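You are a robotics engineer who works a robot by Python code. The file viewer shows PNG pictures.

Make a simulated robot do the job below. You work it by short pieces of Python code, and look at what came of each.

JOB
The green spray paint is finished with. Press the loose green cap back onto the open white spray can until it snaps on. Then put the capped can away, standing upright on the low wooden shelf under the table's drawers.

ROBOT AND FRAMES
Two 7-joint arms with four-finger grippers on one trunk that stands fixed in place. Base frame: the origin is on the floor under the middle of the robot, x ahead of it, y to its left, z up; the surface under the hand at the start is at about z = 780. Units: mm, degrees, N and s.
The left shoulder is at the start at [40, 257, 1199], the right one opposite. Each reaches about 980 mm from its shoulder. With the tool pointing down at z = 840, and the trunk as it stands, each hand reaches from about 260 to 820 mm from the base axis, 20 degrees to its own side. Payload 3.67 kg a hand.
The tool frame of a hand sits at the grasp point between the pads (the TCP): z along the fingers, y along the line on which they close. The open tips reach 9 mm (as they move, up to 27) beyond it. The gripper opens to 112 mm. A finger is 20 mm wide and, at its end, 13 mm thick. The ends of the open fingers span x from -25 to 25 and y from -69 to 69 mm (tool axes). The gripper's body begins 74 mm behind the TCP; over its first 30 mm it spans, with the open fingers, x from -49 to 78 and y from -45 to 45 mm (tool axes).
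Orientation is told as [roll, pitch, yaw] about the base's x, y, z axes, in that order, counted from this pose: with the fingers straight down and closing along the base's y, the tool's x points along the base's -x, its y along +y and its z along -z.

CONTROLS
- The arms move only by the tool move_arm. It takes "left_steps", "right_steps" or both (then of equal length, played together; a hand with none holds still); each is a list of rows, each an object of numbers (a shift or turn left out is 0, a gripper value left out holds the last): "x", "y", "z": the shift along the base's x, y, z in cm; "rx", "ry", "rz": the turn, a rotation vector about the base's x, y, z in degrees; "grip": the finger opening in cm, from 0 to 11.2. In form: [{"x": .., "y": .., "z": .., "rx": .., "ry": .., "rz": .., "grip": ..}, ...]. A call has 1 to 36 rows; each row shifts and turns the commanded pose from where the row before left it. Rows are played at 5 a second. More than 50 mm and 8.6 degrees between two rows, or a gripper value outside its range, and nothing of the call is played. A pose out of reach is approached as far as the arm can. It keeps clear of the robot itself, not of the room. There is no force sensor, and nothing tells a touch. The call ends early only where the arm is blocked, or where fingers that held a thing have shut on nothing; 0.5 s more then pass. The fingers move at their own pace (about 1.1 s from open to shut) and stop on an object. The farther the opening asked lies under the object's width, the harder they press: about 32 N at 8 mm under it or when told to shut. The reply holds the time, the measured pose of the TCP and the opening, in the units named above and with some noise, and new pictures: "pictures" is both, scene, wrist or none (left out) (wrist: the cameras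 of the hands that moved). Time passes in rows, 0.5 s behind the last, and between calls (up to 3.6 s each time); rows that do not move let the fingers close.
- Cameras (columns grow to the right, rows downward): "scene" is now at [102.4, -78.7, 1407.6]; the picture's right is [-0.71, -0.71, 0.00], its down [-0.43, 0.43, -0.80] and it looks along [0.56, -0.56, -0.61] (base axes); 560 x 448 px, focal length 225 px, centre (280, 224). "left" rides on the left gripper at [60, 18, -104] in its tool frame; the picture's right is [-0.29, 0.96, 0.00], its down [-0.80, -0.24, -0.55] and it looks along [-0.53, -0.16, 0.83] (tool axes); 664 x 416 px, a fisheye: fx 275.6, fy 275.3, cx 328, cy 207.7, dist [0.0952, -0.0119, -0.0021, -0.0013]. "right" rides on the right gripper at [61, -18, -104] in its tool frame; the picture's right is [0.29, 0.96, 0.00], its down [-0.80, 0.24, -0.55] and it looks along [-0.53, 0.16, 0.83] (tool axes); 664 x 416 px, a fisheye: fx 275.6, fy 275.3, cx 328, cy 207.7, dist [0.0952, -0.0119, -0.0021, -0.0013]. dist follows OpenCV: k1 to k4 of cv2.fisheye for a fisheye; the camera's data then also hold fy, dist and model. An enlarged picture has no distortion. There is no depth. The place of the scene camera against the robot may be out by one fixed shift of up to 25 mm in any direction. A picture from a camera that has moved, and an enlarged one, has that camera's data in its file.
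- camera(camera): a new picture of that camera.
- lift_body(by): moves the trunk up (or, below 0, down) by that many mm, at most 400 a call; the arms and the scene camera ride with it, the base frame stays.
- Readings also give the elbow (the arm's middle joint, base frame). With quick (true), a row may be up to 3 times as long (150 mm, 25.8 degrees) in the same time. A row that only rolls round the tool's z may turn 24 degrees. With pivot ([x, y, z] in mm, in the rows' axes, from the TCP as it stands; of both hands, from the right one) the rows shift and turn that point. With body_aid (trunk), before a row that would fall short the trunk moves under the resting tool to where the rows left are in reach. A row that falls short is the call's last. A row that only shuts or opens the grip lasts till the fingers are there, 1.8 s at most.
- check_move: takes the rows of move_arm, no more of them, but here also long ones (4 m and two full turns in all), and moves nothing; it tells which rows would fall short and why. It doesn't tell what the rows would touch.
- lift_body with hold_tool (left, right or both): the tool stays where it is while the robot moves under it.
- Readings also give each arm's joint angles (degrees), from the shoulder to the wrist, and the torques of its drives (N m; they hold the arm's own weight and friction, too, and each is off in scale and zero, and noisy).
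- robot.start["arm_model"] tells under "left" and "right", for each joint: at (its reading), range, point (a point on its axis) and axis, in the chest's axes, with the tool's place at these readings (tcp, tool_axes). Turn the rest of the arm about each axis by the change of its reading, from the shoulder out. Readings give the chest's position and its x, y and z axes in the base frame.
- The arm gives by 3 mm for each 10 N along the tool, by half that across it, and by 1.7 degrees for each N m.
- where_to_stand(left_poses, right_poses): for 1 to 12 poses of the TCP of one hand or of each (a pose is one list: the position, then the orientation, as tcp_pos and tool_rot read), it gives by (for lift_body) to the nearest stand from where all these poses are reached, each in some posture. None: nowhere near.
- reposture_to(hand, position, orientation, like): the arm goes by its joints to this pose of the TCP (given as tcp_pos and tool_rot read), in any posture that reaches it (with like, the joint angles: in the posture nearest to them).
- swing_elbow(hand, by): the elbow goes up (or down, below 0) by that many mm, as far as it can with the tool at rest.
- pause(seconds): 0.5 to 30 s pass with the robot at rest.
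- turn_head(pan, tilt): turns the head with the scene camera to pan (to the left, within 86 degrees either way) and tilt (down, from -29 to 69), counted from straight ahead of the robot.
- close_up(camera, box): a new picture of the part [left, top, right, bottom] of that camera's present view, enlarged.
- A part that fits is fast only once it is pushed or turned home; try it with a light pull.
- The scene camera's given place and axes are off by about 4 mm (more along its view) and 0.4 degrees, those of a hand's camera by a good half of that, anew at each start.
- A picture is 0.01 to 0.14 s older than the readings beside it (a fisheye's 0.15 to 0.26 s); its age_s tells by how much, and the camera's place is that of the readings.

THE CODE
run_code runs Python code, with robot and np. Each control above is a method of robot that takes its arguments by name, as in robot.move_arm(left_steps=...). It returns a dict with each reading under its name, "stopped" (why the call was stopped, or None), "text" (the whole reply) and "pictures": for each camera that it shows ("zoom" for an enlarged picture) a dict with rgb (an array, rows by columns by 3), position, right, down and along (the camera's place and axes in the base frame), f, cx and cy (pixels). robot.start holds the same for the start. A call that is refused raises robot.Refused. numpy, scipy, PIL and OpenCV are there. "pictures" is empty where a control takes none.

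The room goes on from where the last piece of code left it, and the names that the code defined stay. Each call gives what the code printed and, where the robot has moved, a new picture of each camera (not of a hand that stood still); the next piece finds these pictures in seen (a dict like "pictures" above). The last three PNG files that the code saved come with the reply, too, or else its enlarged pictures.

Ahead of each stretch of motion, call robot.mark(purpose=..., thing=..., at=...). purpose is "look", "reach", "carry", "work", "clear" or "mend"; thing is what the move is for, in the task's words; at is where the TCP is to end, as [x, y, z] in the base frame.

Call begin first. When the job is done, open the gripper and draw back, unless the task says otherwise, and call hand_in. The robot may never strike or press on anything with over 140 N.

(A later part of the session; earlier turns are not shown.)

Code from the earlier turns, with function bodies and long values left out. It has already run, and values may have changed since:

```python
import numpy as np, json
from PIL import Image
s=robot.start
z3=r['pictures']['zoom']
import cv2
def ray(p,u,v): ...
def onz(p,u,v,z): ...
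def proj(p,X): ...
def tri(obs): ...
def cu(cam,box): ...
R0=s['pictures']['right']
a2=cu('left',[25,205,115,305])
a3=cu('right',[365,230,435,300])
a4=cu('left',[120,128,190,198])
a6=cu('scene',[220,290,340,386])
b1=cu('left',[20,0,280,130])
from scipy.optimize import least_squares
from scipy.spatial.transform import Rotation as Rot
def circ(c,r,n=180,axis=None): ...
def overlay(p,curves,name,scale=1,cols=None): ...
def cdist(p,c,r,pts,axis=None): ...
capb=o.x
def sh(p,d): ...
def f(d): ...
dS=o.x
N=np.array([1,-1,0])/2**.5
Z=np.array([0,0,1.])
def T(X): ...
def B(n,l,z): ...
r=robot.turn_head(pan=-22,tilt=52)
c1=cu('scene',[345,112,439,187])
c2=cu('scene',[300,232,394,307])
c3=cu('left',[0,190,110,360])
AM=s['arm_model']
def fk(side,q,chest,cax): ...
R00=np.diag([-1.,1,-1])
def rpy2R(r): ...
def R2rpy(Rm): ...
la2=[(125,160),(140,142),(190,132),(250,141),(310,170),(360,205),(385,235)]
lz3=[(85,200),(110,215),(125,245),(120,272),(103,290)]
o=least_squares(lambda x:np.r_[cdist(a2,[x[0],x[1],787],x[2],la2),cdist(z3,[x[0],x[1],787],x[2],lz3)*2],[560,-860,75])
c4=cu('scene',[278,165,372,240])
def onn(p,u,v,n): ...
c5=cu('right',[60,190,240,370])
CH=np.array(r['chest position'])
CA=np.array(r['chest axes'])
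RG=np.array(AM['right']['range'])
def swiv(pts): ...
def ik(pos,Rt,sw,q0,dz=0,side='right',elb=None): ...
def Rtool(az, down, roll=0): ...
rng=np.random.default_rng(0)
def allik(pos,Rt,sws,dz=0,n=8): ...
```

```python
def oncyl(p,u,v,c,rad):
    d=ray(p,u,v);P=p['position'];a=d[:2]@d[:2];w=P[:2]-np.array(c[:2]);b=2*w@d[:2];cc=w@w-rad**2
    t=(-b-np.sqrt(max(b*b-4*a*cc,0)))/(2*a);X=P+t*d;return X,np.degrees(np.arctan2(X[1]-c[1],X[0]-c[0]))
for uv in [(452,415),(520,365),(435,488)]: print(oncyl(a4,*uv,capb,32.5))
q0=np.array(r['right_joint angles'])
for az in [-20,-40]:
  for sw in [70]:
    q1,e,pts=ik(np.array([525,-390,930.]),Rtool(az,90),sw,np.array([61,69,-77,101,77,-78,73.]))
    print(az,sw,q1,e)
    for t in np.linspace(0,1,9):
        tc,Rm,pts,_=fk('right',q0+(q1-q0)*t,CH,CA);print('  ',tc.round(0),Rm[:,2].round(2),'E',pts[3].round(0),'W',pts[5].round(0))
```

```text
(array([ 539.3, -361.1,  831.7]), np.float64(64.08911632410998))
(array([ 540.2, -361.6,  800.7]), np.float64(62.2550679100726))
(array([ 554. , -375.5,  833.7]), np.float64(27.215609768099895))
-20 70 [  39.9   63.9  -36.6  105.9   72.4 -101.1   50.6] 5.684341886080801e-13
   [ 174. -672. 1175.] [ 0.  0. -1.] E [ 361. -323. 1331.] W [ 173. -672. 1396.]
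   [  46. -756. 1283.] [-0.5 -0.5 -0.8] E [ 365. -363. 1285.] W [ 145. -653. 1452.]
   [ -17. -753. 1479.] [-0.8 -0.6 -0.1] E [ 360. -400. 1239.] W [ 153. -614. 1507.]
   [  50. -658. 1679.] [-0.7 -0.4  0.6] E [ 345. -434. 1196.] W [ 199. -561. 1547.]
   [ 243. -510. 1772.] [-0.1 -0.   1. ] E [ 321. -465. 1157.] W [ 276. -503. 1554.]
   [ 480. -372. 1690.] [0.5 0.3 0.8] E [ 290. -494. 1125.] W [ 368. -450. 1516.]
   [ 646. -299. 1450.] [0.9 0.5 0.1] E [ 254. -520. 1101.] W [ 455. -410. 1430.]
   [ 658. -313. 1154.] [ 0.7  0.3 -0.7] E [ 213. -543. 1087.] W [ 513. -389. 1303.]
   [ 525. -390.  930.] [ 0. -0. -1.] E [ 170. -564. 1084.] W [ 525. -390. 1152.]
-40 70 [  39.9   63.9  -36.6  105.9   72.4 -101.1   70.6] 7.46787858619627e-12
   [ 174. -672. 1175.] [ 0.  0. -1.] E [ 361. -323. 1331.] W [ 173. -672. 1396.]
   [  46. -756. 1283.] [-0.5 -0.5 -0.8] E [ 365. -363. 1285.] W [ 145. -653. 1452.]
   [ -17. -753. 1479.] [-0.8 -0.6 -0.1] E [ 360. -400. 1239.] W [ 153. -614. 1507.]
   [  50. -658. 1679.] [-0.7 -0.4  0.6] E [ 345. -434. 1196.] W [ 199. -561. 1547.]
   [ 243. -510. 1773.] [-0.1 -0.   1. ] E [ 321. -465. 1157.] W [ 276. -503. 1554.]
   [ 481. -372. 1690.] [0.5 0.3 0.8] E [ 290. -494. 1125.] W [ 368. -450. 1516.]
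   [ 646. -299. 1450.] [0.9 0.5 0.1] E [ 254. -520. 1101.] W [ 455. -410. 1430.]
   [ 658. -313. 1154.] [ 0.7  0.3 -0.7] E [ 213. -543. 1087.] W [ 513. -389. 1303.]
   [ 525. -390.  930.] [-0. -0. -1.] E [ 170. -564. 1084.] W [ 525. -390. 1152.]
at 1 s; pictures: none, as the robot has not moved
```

```python
from scipy.optimize import minimize
for rz in [0,-40,40]:
    print(rz,robot.check_move(right_steps=[dict(x=34.5,y=28.3,z=-25,rz=rz),dict(z=-10.3),dict(z=22),dict(x=8.9,y=-30.4),dict(z=-8)])['text'])
print('cap in');allik([525,-390,818],Rtool(0,90),[-160,-140,-120,-90,-60],n=5)
def rodr(a,th):
    K=np.array([[0,-a[2],a[1]],[a[2],0,-a[0]],[-a[1],a[0],0]]);return np.eye(3)+np.sin(th)*K+(1-np.cos(th))*K@K
_M={k:(np.array(m['point']),np.array(m['axis'])/np.linalg.norm(m['axis'],axis=1)[:,None],np.array(m['at']),np.array(m['tcp']),np.array(m['tool_axes']).T) for k,m in AM.items()}
def fk(side,q,chest,cax):
    P,A,at,tc,ta=_M[side];Rr=np.eye(3);t=np.zeros(3);pts=[];axs=[]
    for i in range(7):
        p=Rr@P[i]+t;a=Rr@A[i];pts.append(p);axs.append(a)
        Ri=rodr(a,np.radians(q[i]-at[i]));Rr=Ri@Rr;t=Ri@(t-p)+p
    C=np.array(cax).T;c=np.array(chest)
    return C@(Rr@tc+t)+c,C@Rr@ta,np.array(pts)@C.T+c,np.array(axs)@C.T
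q1,e,pts=ik(np.array([515,-385,930.]),Rtool(-30,90),75,np.array([61,69,-77,101,77,-78,73.]))
def path(qs,n=8):
    out=[]
    for a,b in zip(qs[:-1],qs[1:]):
        for t in np.linspace(0,1,n,endpoint=False): out.append(fk('right',a+(b-a)*t,CH,CA))
    out.append(fk('right',qs[-1],CH,CA));return out
def cost(w):
    P=path([q0,w,q1]);tc=np.array([p[0] for p in P]);E=np.array([p[2][3] for p in P])
    L=np.linalg.norm(np.diff(tc,axis=0),axis=1).sum()
    Rr=sum(np.degrees(np.arccos(np.clip((np.trace(a[1].T@b[1])-1)/2,-1,1))) for a,b in zip(P[:-1],P[1:]))
    pen=np.maximum(0,930-tc[:,2]).sum()+np.maximum(0,220-np.linalg.norm(tc-[614,-694,960],axis=1)).sum()+np.maximum(0,330-np.hypot(E[:,0],E[:,1])).sum()
    return L+1.5*Rr+1.0*(np.linalg.norm(w-q0)+np.linalg.norm(q1-w))+5*pen
o=minimize(cost,np.array([30,20,30,110,65,0,60.]),method='L-BFGS-B',bounds=[(a+5,b-5) for a,b in RG],options=dict(maxiter=60))
w1=o.x;print(w1,o.fun,q1)
for p in path([q0,w1,q1],6): print(p[0].round(0),np.round(p[1][:,2]*100),'E',p[2][3].round(0),'W',p[2][5].round(0))
```

```text
0 right hand would fall short: row 1, 3 (row 1: the arm would meet the robot's body; short by 13.0 mm and 0.0 degrees; another posture of the arm reaches the last pose; with body_aid the robot looks for a place from which the rows are in reach)
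-40 right hand would fall short: row 1, 3 (row 1: the arm would meet the robot's body; short by 13.0 mm and 1.0 degrees; another posture of the arm reaches the last pose; with body_aid the robot looks for a place from which the rows are in reach)
40 right hand would fall short: row 1, 3 (row 1: the arm would meet the robot's body; short by 13.0 mm and 1.0 degrees; another posture of the arm reaches the last pose; with body_aid the robot looks for a place from which the rows are in reach)
cap in
[-42.   15.5  46.5 116.   54.   77.2  69.4] 2186.569141108319 [ 44.5  67.7 -43.6 108.1  75.9 -97.7  62.8]
[ 174. -672. 1175.] [   0.    0. -100.] E [ 361. -323. 1331.] W [ 173. -672. 1396.]
[ 125. -682. 1155.] [-48.  -8. -87.] E [ 384. -332. 1183.] W [ 232. -664. 1348.]
[  91. -688. 1166.] [-84. -15. -51.] E [ 343. -341. 1039.] W [ 278. -654. 1280.]
[  86. -690. 1190.] [-98. -21.  -2.] E [ 245. -349.  928.] W [ 302. -642. 1195.]
[ 110. -687. 1203.] [-84. -26.  48.] E [ 110. -357.  869.] W [ 296. -628. 1098.]
[ 148. -679. 1186.] [-47. -30.  83.] E [ -36. -365.  872.] W [ 251. -613. 1002.]
[ 175. -667. 1133.] [  3. -32.  95.] E [-166. -373.  938.] W [ 167. -595.  924.]
[ 401. -636. 1114.] [ 46. -44.  77.] E [ -81. -416.  909.] W [ 299. -539.  942.]
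[ 581. -507. 1107.] [ 84. -14.  53.] E [   4. -455.  910.] W [ 396. -476.  989.]
[ 666. -351. 1076.] [94. 30. 15.] E [  78. -491.  938.] W [ 458. -418. 1042.]
[ 662. -261. 1010.] [ 77.  53. -36.] E [ 132. -522.  986.] W [ 492. -379. 1089.]
[ 604. -282.  943.] [ 43.  38. -82.] E [ 162. -550. 1046.] W [ 509. -367. 1124.]
[ 515. -385.  930.] [  -0.   -0. -100.] E [ 164. -573. 1106.] W [ 515. -385. 1152.]
at 1 s; pictures: scene
```

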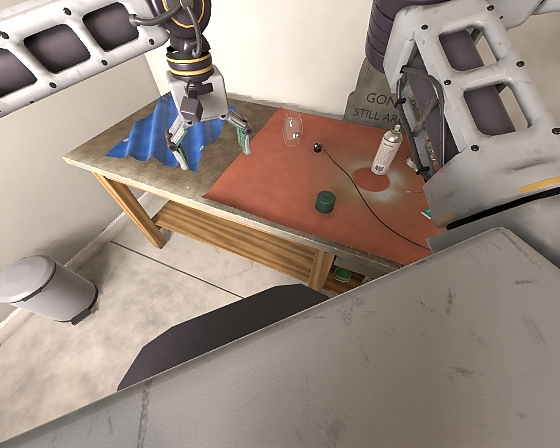

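```python
for P in [[525,-390,818],[525,-390,880],[614,-694,1035],[614,-694,960]]:
    for sw in [-140,-120,-100,-80]:
        q,e,pts=ik(np.array(P,float),Rtool(0,90),sw,q0);print(P,sw,round(swiv(pts)),q.round(0),round(e,1),pts[3].round(0))
def rows(poses,start):
    out=[];p0,Ra=start
    for p,Rb in poses:
        d=(np.array(p,float)-p0)/10;rv=np.degrees(Rot.from_matrix(Rb@Ra.T).as_rotvec())
        out.append(dict(x=float(d[0]),y=float(d[1]),z=float(d[2]),rx=float(rv[0]),ry=float(rv[1]),rz=float(rv[2])));p0,Ra=np.array(p,float),Rb
    return out
st=(np.array([180.2,-673.1,1170.5]),Rtool(0,90));D=Rtool(0,90)
base=[([500,-408,905],D),([525,-390,860],D),([525,-390,817],D),([527,-397,860],D),([580,-580,1030],D),([614,-694,1035],D),([614,-694,955],D),([614,-694,1010],D)]
print(robot.check_move(right_steps=rows(base,st))['text'])
for az in [-45,-60]:
  for th in [15,30]:
    G=Rtool(az,th);a=G[:,2]
    ps=base+[(np.array([614,-694,895])-110*a+[0,0,30],G),([614,-694,895],G),([614,-694,940],G),(B(410,-520,900),Rtool(-85,th)),(B(410,-500,650),Rtool(-75,th))]
    print(az,th,robot.check_move(right_steps=rows(ps,st))['text'])
```

```text
[525, -390, 818] -140 -140 [116. -18. 146. 101.  65.  42. 121.] 0.0 [ 357. -165. 1325.]
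[525, -390, 818] -120 -132 [112. -23. 140. 101.  73.  48. 118.] 0.3 [ 356. -138. 1301.]
[525, -390, 818] -100 -132 [112. -23. 140. 101.  73.  48. 118.] 0.7 [ 357. -138. 1300.]
[525, -390, 818] -80 -132 [112. -23. 140. 101.  73.  48. 118.] 1.2 [ 357. -139. 1299.]
[525, -390, 880] -140 -140 [124. -20. 145. 104.  60.  47. 124.] 0.0 [ 335. -154. 1364.]
[525, -390, 880] -120 -135 [121. -23. 142. 104.  65.  50. 121.] 0.3 [ 337. -138. 1349.]
[525, -390, 880] -100 -135 [121. -23. 141. 104.  65.  50. 121.] 0.7 [ 337. -138. 1348.]
[525, -390, 880] -80 -135 [121. -23. 141. 104.  65.  50. 121.] 1.1 [ 337. -138. 1347.]
[614, -694, 1035] -140 -140 [113.  20. 128.  42.  41.  79. 130.] 0.0 [ 343. -403. 1306.]
[614, -694, 1035] -120 -120 [106.  17. 112.  42.  60.  85. 126.] 0.0 [ 359. -386. 1278.]
[614, -694, 1035] -100 -100 [ 98.  15.  95.  42.  79.  91. 123.] 0.0 [ 368. -377. 1244.]
[614, -694, 1035] -80 -80 [ 90.  15.  79.  42.  98.  98. 123.] 0.0 [ 371. -379. 1208.]
[614, -694, 960] -140 -140 [107.  21. 132.  43.  42.  73. 129.] 0.0 [ 351. -406. 1274.]
[614, -694, 960] -120 -120 [100.  17. 115.  43.  62.  79. 125.] 0.0 [ 365. -386. 1245.]
[614, -694, 960] -100 -100 [ 93.  15.  99.  43.  81.  85. 123.] 0.0 [ 372. -376. 1210.]
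[614, -694, 960] -80 -80 [ 85.  14.  83.  43. 100.  92. 123.] 0.0 [ 371. -375. 1172.]
every row is in reach
-45 15 right hand would fall short: row 9, 10, 11, 12, 13 (row 9: joint 2, 5 at its end (1 is at the shoulder); short by 24.0 mm and 17.0 degrees; another posture of the arm reaches the last pose; with body_aid the robot looks for a place from which the rows are in reach)
-45 30 right hand would fall short: row 12, 13 (row 12: the arm would meet the robot's body; short by 573.0 mm and 33.0 degrees; another posture of the arm reaches the last pose; with body_aid the robot looks for a place from which the rows are in reach)
-60 15 right hand would fall short: row 9, 10, 11, 12, 13 (row 9: the arm would meet the robot's body; short by 31.0 mm and 24.0 degrees; another posture of the arm reaches the last pose; with body_aid the robot looks for a place from which the rows are in reach)
-60 30 right hand would fall short: row 9, 10, 12, 13 (row 9: the arm would meet the robot's body; short by 13.0 mm and 11.0 degrees; another posture of the arm reaches the last pose; with body_aid the robot looks for a place from which the rows are in reach)
at 1 s; pictures: scene
```

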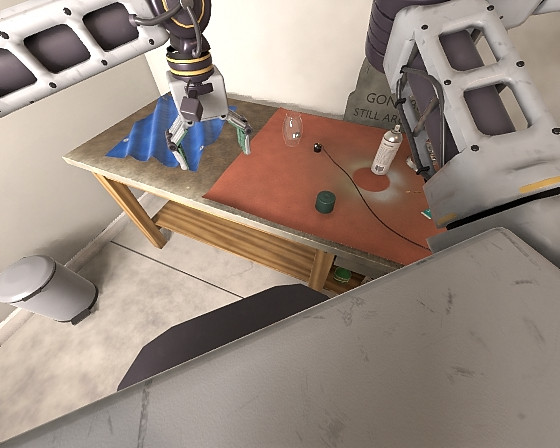

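```python
for swa in [-120]:
  qa,e,pts=ik(np.array([600,-680,1030.]),Rtool(0,90),swa,q0)
  for az,th,sw in [(-45,25,30),(-45,15,30),(-60,20,20),(-35,20,20)]:
    G=Rtool(az,th);P=np.array([614,-694,895])-150*G[:,2]
    qb,e,pts=ik(P,G,sw,np.array([1,43,12,93,6,-53,43.]));print(az,th,sw,qa.round(0),qb.round(0),round(e,1))
    for p in path([qa,qb],8): print('  ',p[0].round(0),np.round(p[1][:,2]*100),'E',p[2][3].round(0),'W',p[2][5].round(0))
```

```text
-45 25 30 [108.  12. 112.  52.  61.  82. 122.] [-11.  26.  22. 123. -10. -67.  40.] 0.0
   [ 600. -680. 1030.] [  -0.    0. -100.] E [ 366. -357. 1291.] W [ 600. -680. 1252.]
   [ 444. -838.  974.] [-34. -45. -83.] E [ 374. -369. 1210.] W [ 518. -739. 1158.]
   [ 312. -943. 1042.] [-54. -76. -37.] E [ 363. -380. 1131.] W [ 431. -775. 1123.]
   [ 273. -979. 1169.] [-43. -89.  17.] E [ 335. -390. 1058.] W [ 368. -782. 1132.]
   [ 331. -951. 1270.] [ -5. -86.  50.] E [ 290. -398.  995.] W [ 342. -760. 1159.]
   [ 438. -880. 1288.] [ 39. -76.  51.] E [ 232. -405.  944.] W [ 351. -710. 1175.]
   [ 530. -786. 1218.] [ 70. -67.  25.] E [ 164. -411.  908.] W [ 375. -638. 1162.]
   [ 561. -689. 1092.] [ 77. -63. -11.] E [  89. -417.  889.] W [ 391. -550. 1117.]
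   [ 518. -598.  958.] [ 64. -64. -42.] E [  12. -421.  888.] W [ 376. -456. 1052.]
-45 15 30 [108.  12. 112.  52.  61.  82. 122.] [-17.  22.  19. 122. -25. -53.  50.] 0.0
   [ 600. -680. 1030.] [  -0.    0. -100.] E [ 366. -357. 1291.] W [ 600. -680. 1252.]
   [ 438. -833.  973.] [-38. -44. -81.] E [ 375. -367. 1206.] W [ 523. -735. 1153.]
   [ 309. -931. 1042.] [-59. -74. -32.] E [ 364. -375. 1123.] W [ 440. -768. 1114.]
   [ 278. -962. 1165.] [-47. -85.  22.] E [ 332. -381. 1046.] W [ 382. -773. 1117.]
   [ 343. -933. 1255.] [ -8. -83.  55.] E [ 283. -387.  979.] W [ 361. -749. 1133.]
   [ 450. -863. 1260.] [ 36. -75.  56.] E [ 219. -391.  927.] W [ 369. -697. 1137.]
   [ 534. -774. 1182.] [ 66. -68.  32.] E [ 143. -395.  892.] W [ 388. -624. 1112.]
   [ 558. -681. 1058.] [ 75. -66.   0.] E [  61. -397.  876.] W [ 391. -535. 1057.]
   [ 512. -592.  934.] [ 68. -68. -26.] E [ -23. -399.  883.] W [ 360. -440.  991.]
-60 20 20 [108.  12. 112.  52.  61.  82. 122.] [ -0.  19.  10. 115. -36. -74.  53.] 0.0
   [ 600. -680. 1030.] [  -0.    0. -100.] E [ 366. -357. 1291.] W [ 600. -680. 1252.]
   [ 457. -844. 1004.] [-34. -51. -79.] E [ 375. -364. 1219.] W [ 532. -731. 1179.]
   [ 359. -942. 1095.] [-49. -83. -27.] E [ 370. -369. 1147.] W [ 466. -758. 1155.]
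   [ 361. -962. 1219.] [-29. -92.  25.] E [ 350. -373. 1079.] W [ 426. -758. 1163.]
   [ 445. -918. 1288.] [ 13. -86.  49.] E [ 316. -376. 1015.] W [ 417. -727. 1179.]
   [ 548. -838. 1267.] [ 51. -76.  39.] E [ 270. -377.  960.] W [ 434. -669. 1180.]
   [ 610. -747. 1174.] [ 69. -72.  10.] E [ 212. -377.  916.] W [ 457. -589. 1151.]
   [ 608. -658. 1054.] [ 64. -74. -18.] E [ 144. -376.  884.] W [ 465. -493. 1094.]
   [ 544. -572.  946.] [ 47. -81. -34.] E [  70. -374.  868.] W [ 440. -392. 1022.]
-35 20 20 [108.  12. 112.  52.  61.  82. 122.] [-13.  13.  33. 124.   3. -50.  17.] 0.0
   [ 600. -680. 1030.] [  -0.    0. -100.] E [ 366. -357. 1291.] W [ 600. -680. 1252.]
   [ 460. -812.  956.] [-32. -40. -86.] E [ 377. -360. 1208.] W [ 532. -724. 1147.]
   [ 334. -908.  990.] [-54. -70. -47.] E [ 369. -361. 1125.] W [ 453. -752. 1094.]
   [ 280. -951. 1086.] [-49. -87.   2.] E [ 340. -362. 1047.] W [ 388. -758. 1082.]
   [ 309. -942. 1176.] [-19. -90.  39.] E [ 293. -362.  978.] W [ 351. -742. 1090.]
   [ 392. -888. 1209.] [ 23. -83.  50.] E [ 231. -361.  922.] W [ 340. -704. 1098.]
   [ 476. -806. 1167.] [ 60. -72.  35.] E [ 157. -359.  882.] W [ 344. -646. 1090.]
   [ 519. -710. 1067.] [ 79. -61.   2.] E [  74. -356.  862.] W [ 345. -574. 1062.]
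   [ 499. -613.  946.] [ 77. -54. -34.] E [ -12. -353.  864.] W [ 328. -494. 1022.]
at 1 s; pictures: none, as the robot has not moved
```

```python
from scipy.spatial.transform import Slerp
def slerp(Ra,Rb,t): return Rot.from_rotvec(Rot.from_matrix(Rb@Ra.T).as_rotvec()*t).as_matrix()@Ra
CAN=np.array([614,-694,895.])
for az in [-50,-60,-70]:
  for th in [10,20]:
    G=Rtool(az,th,180);a=G[:,2];h=a*[1,1,0];h/=np.linalg.norm(h)
    ps=base+[(CAN-70*h+[0,0,125],slerp(D,G,.45)),(CAN-100*a,G),(CAN,G),(CAN+[0,0,45],G),(B(410,-480,900),Rtool(-85,th,180)),(B(410,-480,650),Rtool(-75,th,180))]
    print(az,th,robot.check_move(right_steps=rows(ps,st))['text'])
print('side');allik(CAN,Rtool(-60,15,180),[-45,0,45],n=4)
print('out');allik(B(410,-480,900),Rtool(-85,15,180),[-45,0,45],n=4)
print('shelf');allik(B(680,-400,390),Rtool(-60,15,180),[0,45,90],dz=-280,n=4)
```

```text
-50 10 right hand would fall short: row 10, 11, 12, 13, 14 (row 10: the arm would meet the robot's body; short by 94.0 mm and 66.0 degrees; another posture of the arm reaches the last pose; with body_aid the robot looks for a place from which the rows are in reach)
-50 20 right hand would fall short: row 10, 11, 13 (row 10: the arm would meet the robot's body; short by 54.0 mm and 45.0 degrees; another posture of the arm reaches the last pose; with body_aid the robot looks for a place from which the rows are in reach)
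-60 10 right hand would fall short: row 10, 11, 12, 13, 14 (row 10: the arm would meet the robot's body; short by 91.0 mm and 61.0 degrees; another posture of the arm reaches the last pose; with body_aid the robot looks for a place from which the rows are in reach)
-60 20 right hand would fall short: row 10, 11, 12, 13, 14 (row 10: the arm would meet the robot's body; short by 38.0 mm and 29.0 degrees; another posture of the arm reaches the last pose; with body_aid the robot looks for a place from which the rows are in reach)
-70 10 right hand would fall short: row 10, 11, 12, 13, 14 (row 10: the arm would meet the robot's body; short by 83.0 mm and 52.0 degrees; another posture of the arm reaches the last pose; with body_aid the robot looks for a place from which the rows are in reach)
-70 20 right hand would fall short: row 10, 13, 14 (row 10: the arm would meet the robot's body; short by 59.0 mm and 43.0 degrees; another posture of the arm reaches the last pose; with body_aid the robot looks for a place from which the rows are in reach)
side
  sw -45 [ 38. -16.  60.  88. 129.  21.  11.] elbow [ 266. -189.  937.] T [322.  55. 937.]
  sw -45 [  38.  -16.   60.   88.  -51.  -21. -169.] elbow [ 266. -189.  937.] T [322.  55. 937.]
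  sw 0 [  16.    8.   27.   88.  -47.  -44. -133.] elbow [ 161. -322.  874.] T [ 342. -114.  874.]
  sw 0 [ 16.   8.  27.  88. 133.  44.  47.] elbow [ 161. -322.  874.] T [ 342. -114.  874.]
  sw 45 [   8.   40.   -1.   88.  -30.  -62. -105.] elbow [ 107. -483.  937.] T [ 418. -266.  937.]
  sw 45 [  8.  40.  -1.  88. 150.  62.  75.] elbow [ 107. -483.  937.] T [ 418. -266.  937.]
out
shelf
  sw 0 [ -2. -14.  81.  91. -97.  20. -88.] elbow [  31. -202.  571.] T [ 165. -121.  571.]
  sw 45 [-32.   1.  47.  91. -93. -10. -59.] elbow [-130. -287.  611.] T [ 111. -295.  611.]
  sw 90 [-52.  29.  21.  91. -69. -40. -48.] elbow [-178. -438.  709.] T [ 184. -436.  709.]
  sw 90 [-52.  29.  21.  91. 111.  40. 132.] elbow [-178. -438.  709.] T [ 184. -436.  709.]
at 1 s; pictures: scene
```

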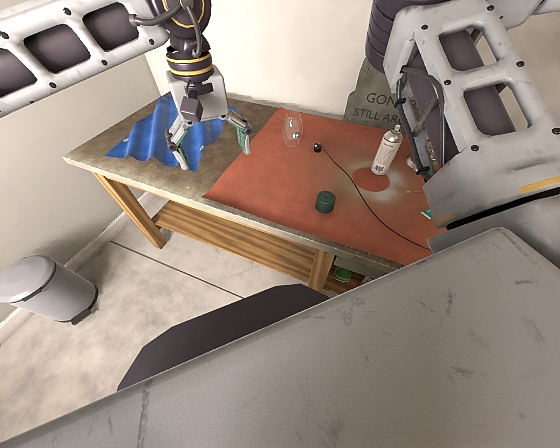

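```python
def track(ps,q,n=3):
    # ps: list of (pos,R,sw,dz)
    for a,b in zip(ps[:-1],ps[1:]):
        for t in np.linspace(0,1,n+1)[1:]:
            P=np.array(a[0])*(1-t)+np.array(b[0])*t;Rm=slerp(a[1],b[1],t);sw=a[2]*(1-t)+b[2]*t;dz=a[3]*(1-t)+b[3]*t
            q,e,pts=ik(P,Rm,sw,q,dz);print(T(P).round(0),'sw',round(swiv(pts)),q.round(0),round(e,1),'E',T(pts[3]).round(0),'W',T(pts[5]).round(0))
        print()
    return q
th=15
G=Rtool(-60,th,180);a=G[:,2];h=a*[1,1,0];h/=np.linalg.norm(h)
ps=[([614,-694,1010],D,-100,0),([614,-694,1010],D,-35,0),(CAN-70*h+[0,0,125],slerp(D,G,.45),-25,0),(CAN-100*a,G,0,0),(CAN,G,0,0),(B(440,-620,950),Rtool(-85,th,180),20,0),(B(440,-620,670),Rtool(-85,th,180),20,-280),(B(480,-560,430),Rtool(-70,th,180),40,-280),(B(680,-500,390),Rtool(-60,th,180),60,-280)]
track(ps,q0)
```

```text
[ 925.  -57. 1010.] sw -78 [ 88.  15.  79.  43. 100.  96. 123.] 0.0 E [ 529.   -4. 1193.] W [ 925.  -57. 1232.]
[ 925.  -57. 1010.] sw -57 [ 80.  18.  61.  43. 121. 103. 125.] 0.0 E [ 533.  -19. 1155.] W [ 925.  -57. 1232.]
[ 925.  -57. 1010.] sw -35 [ 72.  23.  44.  43. 143. 109. 131.] 0.0 E [ 538.  -47. 1127.] W [ 925.  -57. 1232.]

[ 902.  -51. 1013.] sw -32 [ 66.  14.  41.  57. 132. 109. 113.] 0.0 E [ 509.   -6. 1085.] W [ 883.   -4. 1229.]
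[ 880.  -44. 1017.] sw -28 [ 58.   7.  38.  71. 124. 105.  96.] 0.0 E [ 471.   22. 1040.] W [ 830.   40. 1215.]
[ 857.  -38. 1020.] sw -25 [ 50.   0.  34.  83. 118.  98.  80.] 0.0 E [426.  35. 993.] W [ 771.   70. 1193.]

[849. -36. 987.] sw -17 [ 35.  -1.  28.  94. 121.  85.  67.] 0.0 E [373.   1. 927.] W [ 715.   79. 1121.]
[840. -34. 954.] sw -8 [ 20.  -0.  23. 102. 126.  71.  56.] 0.0 E [320. -58. 878.] W [ 664.   63. 1047.]
[832. -32. 921.] sw 0 [  6.   2.  22. 106. 132.  53.  45.] 0.0 E [ 275. -126.  854.] W [625.  24. 978.]

[863. -40. 912.] sw 0 [  9.   4.  24. 101. 133.  50.  45.] 0.0 E [ 296. -121.  859.] W [656.  15. 970.]
[894. -48. 904.] sw 0 [ 12.   6.  26.  95. 133.  47.  46.] 0.0 E [ 318. -117.  866.] W [687.   7. 961.]
[925. -57. 895.] sw 0 [ 16.   8.  27.  88. 133.  44.  47.] 0.0 E [ 342. -114.  874.] W [718.  -1. 952.]

[ 763. -244.  913.] sw 7 [-11.  -2.  43. 122. 147.  46.  37.] 0.0 E [ 186. -189.  849.] W [ 567. -160.  971.]
[ 602. -432.  932.] sw 36 [-38. -13.  61. 136. 164.  39.  44.] 2.5 E [  30. -262.  915.] W [ 421. -316.  986.]
[ 440. -620.  950.] sw 75 [-66. -21.  72. 128. 164.  19.  74.] 10.1 E [ -77. -298. 1053.] W [ 277. -476.  992.]

[ 440. -620.  857.] sw 75 [-66. -21.  72. 128. 164.  19.  74.] 10.1 E [ -77. -298.  959.] W [ 277. -476.  899.]
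[ 440. -620.  763.] sw 75 [-66. -21.  72. 128. 164.  19.  74.] 10.1 E [ -77. -298.  866.] W [ 277. -476.  805.]
[ 440. -620.  670.] sw 75 [-66. -21.  72. 128. 164.  19.  74.] 10.1 E [ -77. -298.  773.] W [ 277. -476.  712.]

[ 453. -600.  590.] sw 71 [-59. -21.  69. 121. 164.  10.  65.] 2.5 E [ -61. -282.  733.] W [ 279. -475.  644.]
[ 467. -580.  510.] sw 66 [-49. -21.  68. 111. 164.   0.  56.] 1.4 E [ -36. -261.  690.] W [ 282. -471.  565.]
[ 480. -560.  430.] sw 40 [-24. -22.  88.  98. 107. -23.  91.] 0.0 E [  42. -176.  610.] W [ 286. -470.  487.]

[ 547. -540.  417.] sw 47 [-32. -14.  72.  94. 125. -12.  79.] 0.0 E [  47. -239.  618.] W [ 348. -461.  474.]
[ 613. -520.  403.] sw 51 [-35.  -4.  61.  89. 164.  -7.  45.] 0.1 E [  80. -292.  622.] W [ 410. -453.  461.]
[ 680. -500.  390.] sw 47 [-30.   5.  58.  81. 164.  -7.  44.] 0.6 E [ 134. -307.  611.] W [ 473. -446.  448.]
at 1 s; pictures: none, as the robot has not moved
```

```python
from scipy.interpolate import PchipInterpolator
def ang(Ra,Rb): return np.degrees(np.linalg.norm(Rot.from_matrix(Rb@Ra.T).as_rotvec()))
def smooth(wps,start,v=40,w=7,ramp=3):
    P=np.array([start[0]]+[np.array(p[0],float) for p in wps]);Rs=[start[1]]+[p[1] for p in wps]
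    d=[max(np.linalg.norm(P[i+1]-P[i])/v,ang(Rs[i],Rs[i+1])/w,1e-3) for i in range(len(wps))]
    u=np.r_[0,np.cumsum(d)];fp=PchipInterpolator(u,P);fr=Slerp(u,Rot.from_matrix(Rs))
    uu=np.linspace(0,u[-1],600);PP=fp(uu);RR=fr(uu)
    ds=np.maximum(np.linalg.norm(np.diff(PP,axis=0),axis=1)/v,np.degrees((RR[1:]*RR[:-1].inv()).magnitude())/w)
    S=np.r_[0,np.cumsum(ds)]
    n=1
    while True:
        k=np.arange(n);pr=np.minimum(1,np.minimum(k+1,n-k)/(ramp+1))
        if pr.sum()>=S[-1]: break
        n+=1
    us=np.clip(np.interp(np.cumsum(pr)/pr.sum()*S[-1],S,uu),0,u[-1])
    return [(fp(x),fr(x).as_matrix()) for x in us]
cmd=(np.array([180.2,-673.1,1170.5]),D)
def brief(r):
    print('stopped',r['stopped'],'t',r['t'],'pos',r['right_tcp_pos'],'rot',r['right_tool_rot'],'open',r['right_opening'])
    print(' q',r['right_joint angles'],'tq',r['right_joint torques'],'elbow',r['right_elbow'],'chest',r['chest position'])
def go(poses,grips=None,extra=[],**kw):
    global cmd,last
    rw=rows(poses,cmd)
    if grips is not None:
        for x,g in zip(rw,grips):
            if g is not None: x['grip']=float(g)
    last=robot.move_arm(right_steps=rw+extra,**kw);cmd=(np.array(poses[-1][0],float),poses[-1][1]);brief(last);print(' cmd',cmd[0]);return last
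ps=smooth([([470,-434,935],D),([521,-393,872],D)],cmd)
chk=robot.check_move(right_steps=rows(ps+smooth([([525,-390,850],D),([525,-390,817],D)],ps[-1],v=20,ramp=1),cmd))['text'];print(len(ps),chk)
if 'every row' in chk:
    robot.mark(purpose="reach",thing="loose green cap",at=[525,-390,817])
    go(ps,grips=[None]*(len(ps)-6)+[9.2]+[None]*5)
```

```text
17 every row is in reach
stopped None t 7.6 pos [518.5, -391.9, 873.8] rot [0.0, 0.0, -0.1] open 91.9
 q [124.7, -19.5, 145.8, 106.7, 60.8, 45.0, 121.8] tq [24.06, -2.25, -8.18, -5.73, -0.24, 0.09, -0.05] elbow [333.8, -158.1, 1368.8] chest [7.0, -1.0, 1198.2]
 cmd [ 521. -393.  872.]
at 8 s; pictures: scene, right
```

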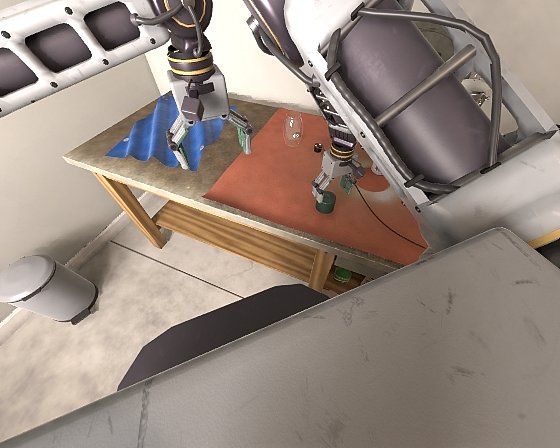

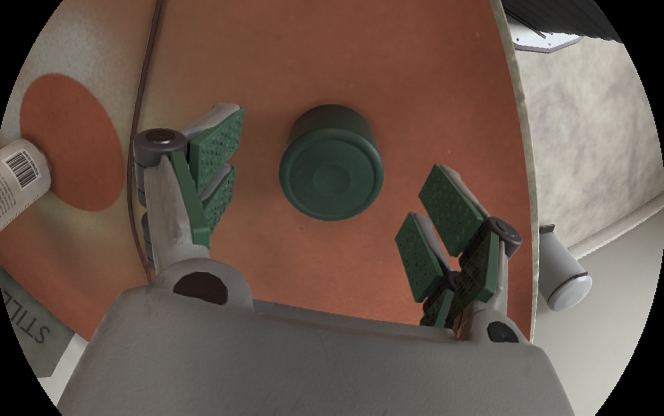

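```python
R1=seen['right']
d1=cu('right',[256,87,406,237])
d2=cu('left',[70,110,210,250])
d3=cu('right',[170,50,500,380])
print(d1['position'])
overlay(d1,[circ([525,-390.3,785],33),circ([525,-390.3,833],31.5),circ([525,-390.3,835],10.5)],'o1.png')
overlay(d2,[circ([525,-390.3,785],33)],'o2.png')
tc=np.array(last['right_tcp_pos'])
overlay(d3,[np.array([tc+[x,y,z] for x,z in [(-25,20),(-25,-18),(25,-18),(25,20)]]) for y in (-46,46)],'o3.png')
```

```text
[ 458.1 -411.4  977.3]
at 8 s; pictures: o1.png, o2.png, o3.png
```

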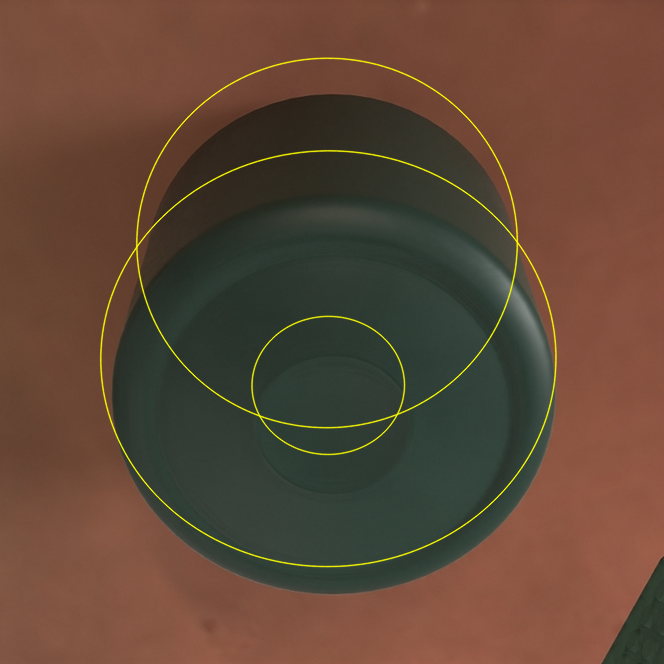

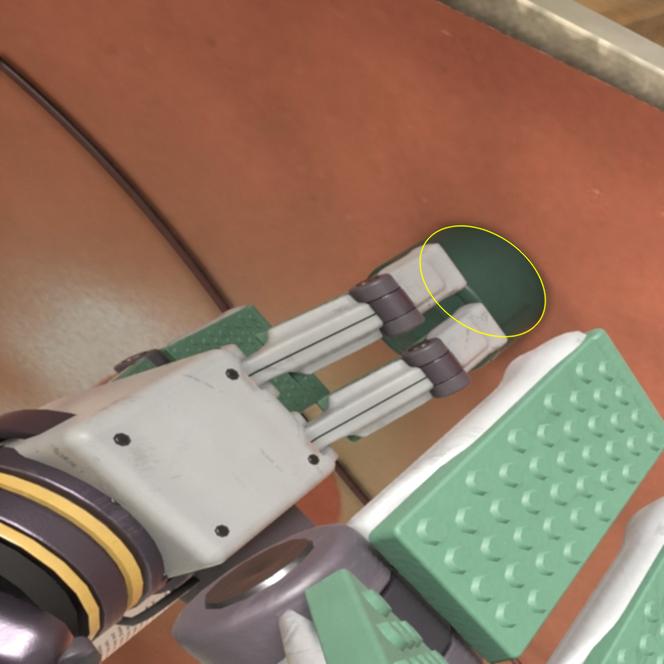

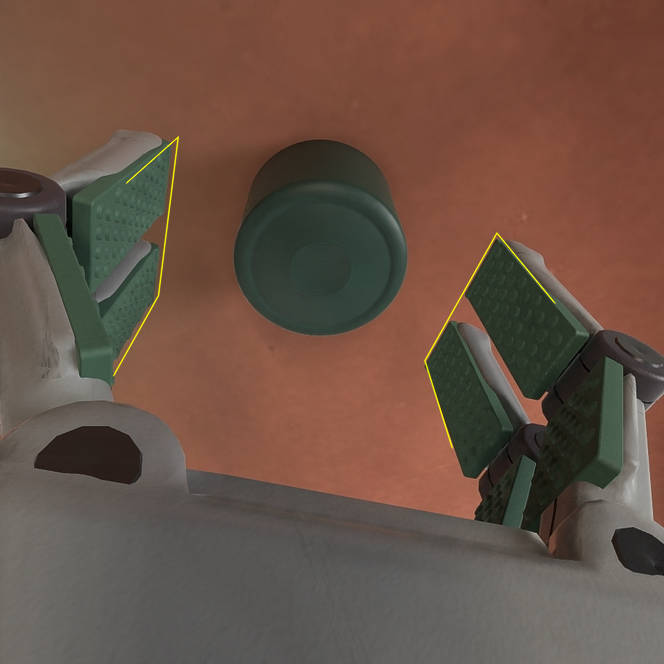

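```python
np.set_printoptions(precision=2,suppress=True)
from scipy import ndimage as ndi
from scipy.spatial import ConvexHull
def capsil(p,seed,n=60):
    im=cv2.GaussianBlur(p['rgb'].astype(np.float32),(0,0),1.0)
    m=((im[...,0]-im[...,1])<22)&(im[...,0]<85)
    m=ndi.binary_opening(m,iterations=3);lab,_=ndi.label(m);m=ndi.binary_fill_holes(lab==lab[seed[1],seed[0]])
    c=max(cv2.findContours(m.astype(np.uint8),cv2.RETR_EXTERNAL,cv2.CHAIN_APPROX_NONE)[0],key=len)[:,0].astype(float)
    return c[::len(c)//n]
def err(p,e):
    q=dict(p);A=np.c_[p['right'],p['down'],p['along']];A2=A@Rot.from_rotvec(np.radians(e[3:])).as_matrix()
    q['position']=p['position']+A@e[:3];q['right'],q['down'],q['along']=A2.T;return q
def hulld(p,X,pts):
    q=proj(p,X);h=ConvexHull(q);return (np.array(pts,float)@h.equations[:,:2].T+h.equations[:,2]).max(1)
def capmodel(c,rb,H,rt,f=3.0,axis=None):
    a=Z if axis is None else np.array(axis)/np.linalg.norm(axis)
    L=[circ(c,rb,72,axis)]
    for t in np.radians([0,30,60,90]): L.append(circ(np.array(c)+a*(H-f+f*np.sin(t)),rt-f+f*np.cos(t),72,axis))
    return np.vstack(L)
sd1=np.array([(332,94),(280,101),(230,123),(190,157),(160,203),(135,285),(116,360),(113,400),(125,465),(160,525),(215,568),(275,589),(335,594),(400,586),(460,562),(510,520),(543,460),(554,395),(548,340),(522,255),(497,190),(455,138),(400,105)],float)
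s3=capsil(a3,(300,300));s4=capsil(a4,(350,350))
def f(x):
    c=x[:3];rb,H,rt=x[3:6];eR=x[6:12];eL=x[12:18];M=capmodel(c,rb,H,rt);top=c+[0,0,H-0.5]
    return np.r_[hulld(err(d1,eR),M,sd1)/2,hulld(err(a3,eR),M,s3)/3,hulld(err(a4,eL),M,s4)/3,(proj(err(d1,eR),top)[0]-[334,425])/2,(proj(err(a3,eR),top)[0]-[331,394])/2,(proj(err(a4,eL),top)[0]-[292,402])/2,eR[:3]/1.5,eR[3:]/0.2,eL[:3]/1.5,eL[3:]/0.2]
o=least_squares(f,np.r_[530,-390,782,33,50,32,np.zeros(12)],loss='soft_l1');print(o.x,np.abs(o.fun).max())
xc=o.x;eR=xc[6:12];eL=xc[12:18]
for i,(p,e,sl) in enumerate([(d1,eR,sd1),(a3,eR,s3),(a4,eL,s4)]):
    im=overlay(err(p,e),[capmodel(xc[:3],*xc[3:6])],f'o{i+1}.png')
    for u,v in sl: cv2.circle(im,(int(u),int(v)),2,(255,0,0),-1)
    Image.fromarray(im).save(f'o{i+1}.png')
for i in range(3):
    rr=robot.camera(camera='right');print(rr.get('right_tcp_pos'),rr['pictures']['right']['position'])
```

```text
[ 528.78 -387.95  785.91   32.61   51.77   31.1     0.13   -1.53   -1.43
   -0.45    0.05    0.04    0.79    1.18    1.2    -0.18    0.16   -0.13] 8.986287764849331
None [ 458.1 -411.4  977.3]
None [ 458.1 -411.4  977.3]
None [ 458.1 -411.4  977.3]
at 8 s; pictures: o1.png, o2.png, o3.png
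```

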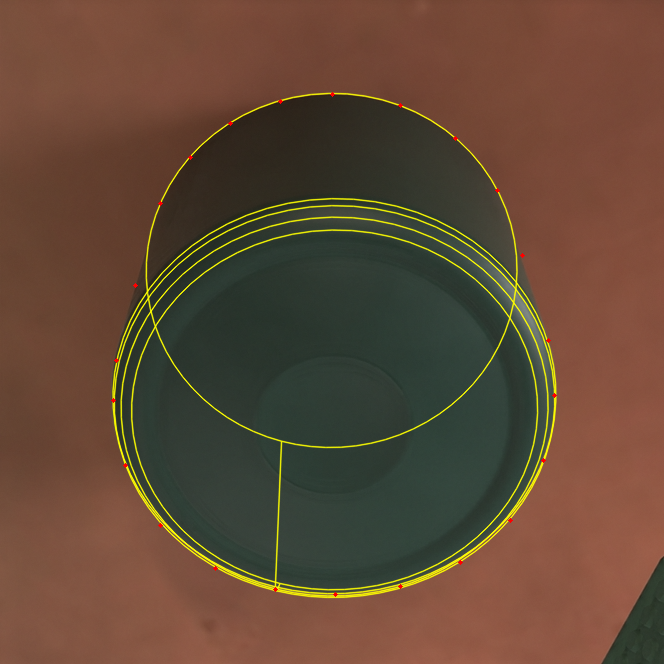

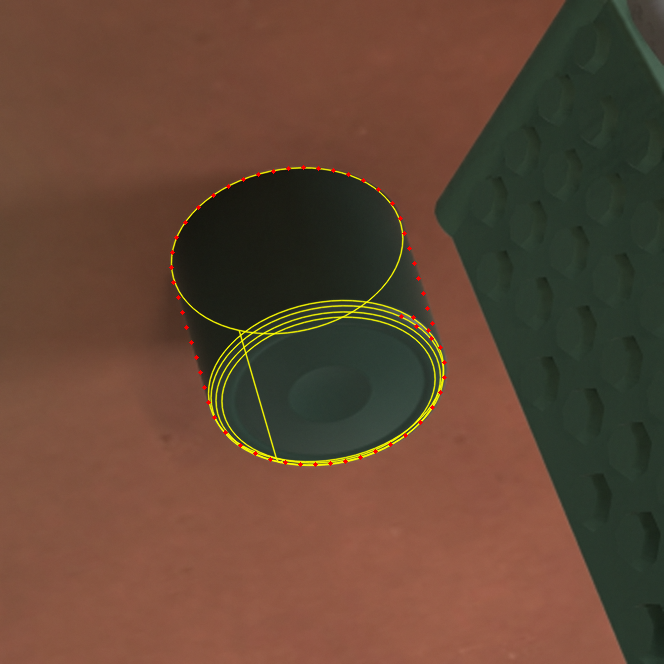

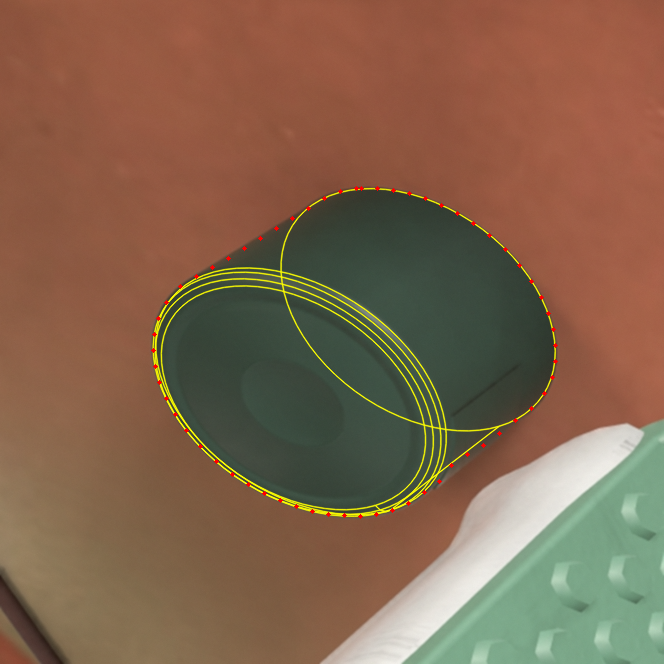

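```python
robot.mark(purpose="reach",thing="loose green cap",at=[530,-388,819])
go(smooth([([529,-388.5,848],D),([530,-388,819],D)],cmd,v=18,ramp=1))
e1=cu('right',[170,50,500,380])
tc=np.array(last['right_tcp_pos'])
overlay(err(e1,eR),[capmodel(xc[:3],*xc[3:6])]+[np.array([tc+[x,y,z] for x,z in [(-25,20),(-25,-18),(25,-18),(25,20)]]) for y in (-46,46)],'o1.png');print(e1['position'])
```

```text
stopped None t 9.1 pos [527.6, -388.8, 822.5] rot [0.0, 0.0, -0.1] open 91.9
 q [118.2, -17.7, 147.5, 102.5, 63.9, 41.3, 121.5] tq [24.69, -1.88, -7.39, -5.04, -0.19, -0.06, -0.07] elbow [353.3, -165.9, 1337.3] chest [7.1, -1.1, 1198.2]
 cmd [ 530. -388.  819.]
[ 466.5 -406.2  926.4]
at 9 s; pictures: scene, right, o1.png
```

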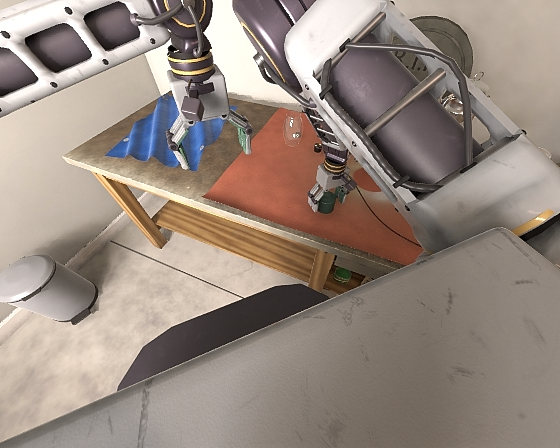

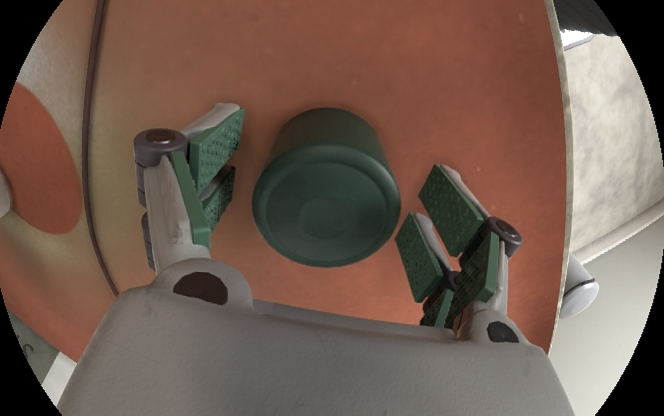

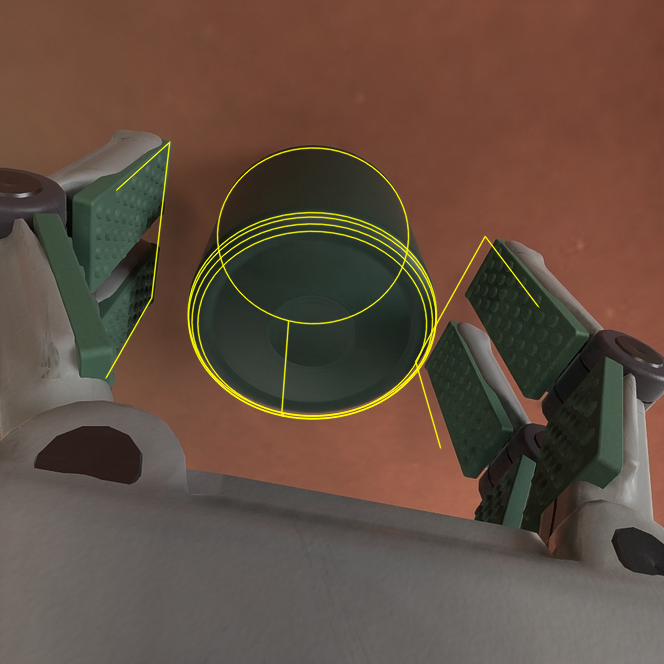

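```python
def toolcam(p,Rm):
    q=dict(p);q['position']=np.array([61,-18.3,-104.]);
    for k in ('right','down','along'): q[k]=Rm.T@p[k]
    return q
# mean camera axes in the tool frame
Ac=np.c_[[0.2882,0.9576,0],[-0.7973,0.24,-0.5538],[-0.5303,0.1596,0.8327]]
def Rfrom(p): return np.c_[p['right'],p['down'],p['along']]@Ac.T
R2=seen['right'];print(R2rpy(Rfrom(R2)),R2rpy(Rfrom(R1)),R2rpy(Rfrom(R0)))
te=toolcam(e1,Rfrom(R2))
g=np.clip((e1['rgb']/255.)**0.6*255,0,255).astype(np.uint8)
Image.fromarray(cv2.resize(g[110:450,110:540],None,fx=3,fy=3,interpolation=cv2.INTER_CUBIC)).save('o1.png')
```

```text
[-0.07  0.02  0.04] [-0.11 -0.15 -0.04] [0.04 0.01 0.02]
at 9 s; pictures: o1.png
```

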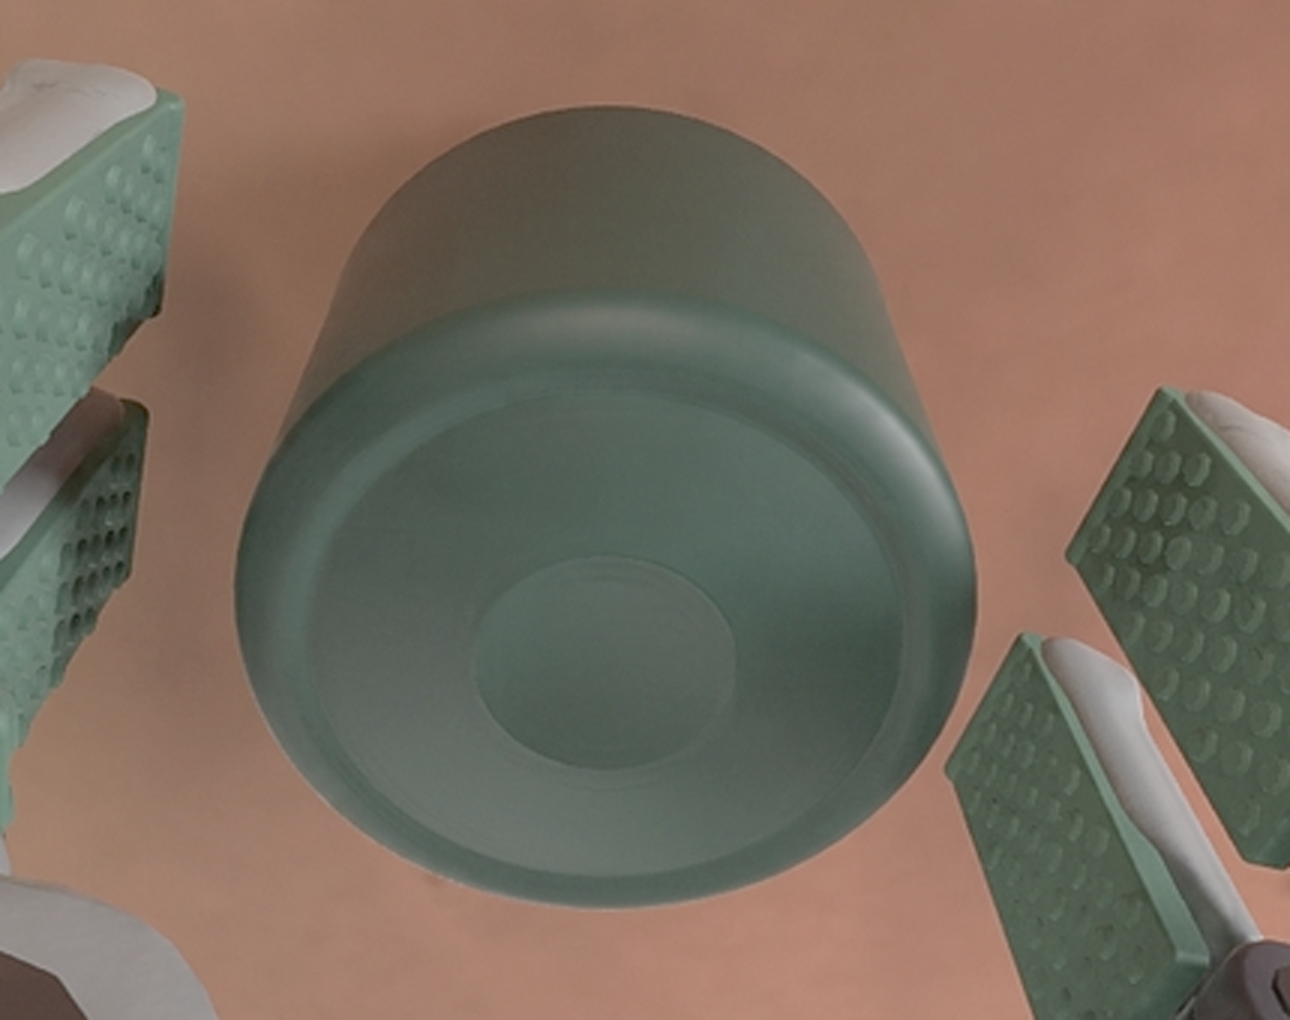

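```python
un=lambda L:(np.array(L,float)+0.5)/3-0.5+110
fc=un([(184,98),(161,313),(149,404),(129,582),(1164,386),(1065,557),(1022,632),(943,772)])
se=un([(610,105),(500,124),(410,178),(355,247),(315,350),(255,490),(235,595),(262,715),(350,822),(470,888),(600,908),(740,888),(870,815),(950,712),(977,595),(960,500),(905,360),(865,250),(800,168),(710,120)])
def f(x):
    e=x[:6];c=x[6:9];zt,xo,xi,yy=x[9:13];p=err(te,e)
    F=np.array([[xx,s_*yy,zt] for s_ in (-1,1) for xx in (xo,xi,-xi,-xo)])
    M=capmodel(c,32.6,x[13],x[14],f=4,axis=[0,0,-1])
    return np.r_[(proj(p,F)-fc).ravel(),hulld(p,M,se),(e[:3])/1.5,(e[3:]-eR[3:])/0.2,(yy-46)/0.7,(xo-25)/0.5,(x[13]-51.5)/0.7]
o=least_squares(f,np.r_[np.zeros(6),0,0,36,20,25,5,46,51.5,31.1]);print(o.x,np.abs(o.fun).max());eT=o.x[:6]
```

```text
[-0.75 -0.49 -0.32 -0.42 -0.08  0.08 -2.4  -0.88 38.01 13.36 24.98  4.84
 45.84 51.71 31.36] 1.416419280129901
at 9 s; pictures: none, as the robot has not moved
```

```python
robot.mark(purpose="reach",thing="loose green cap",at=[530,-389,820])
go([(cmd[0]+[2,-0.5,-1.5],D)],grips=[0],extra=[dict(grip=0)])
e2=cu('right',[170,50,500,380]);print(e2['position'])
g=np.clip((e2['rgb']/255.)**0.6*255,0,255).astype(np.uint8)
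Image.fromarray(cv2.resize(g[110:450,110:540],None,fx=3,fy=3,interpolation=cv2.INTER_CUBIC)).save('o1.png')
```

```text
stopped None t 10.1 pos [530.2, -387.6, 820.3] rot [0.1, 0.2, 0.1] open 64.2
 q [117.6, -17.5, 147.1, 101.6, 63.5, 42.0, 121.9] tq [24.34, -0.73, -7.7, -5.13, -0.34, 0.12, -0.02] elbow [352.2, -167.2, 1332.1] chest [7.1, -1.1, 1198.2]
 cmd [ 532.  -388.5  817.5]
[ 469.3 -408.5  924.3]
at 10 s; pictures: scene, right, o1.png
```

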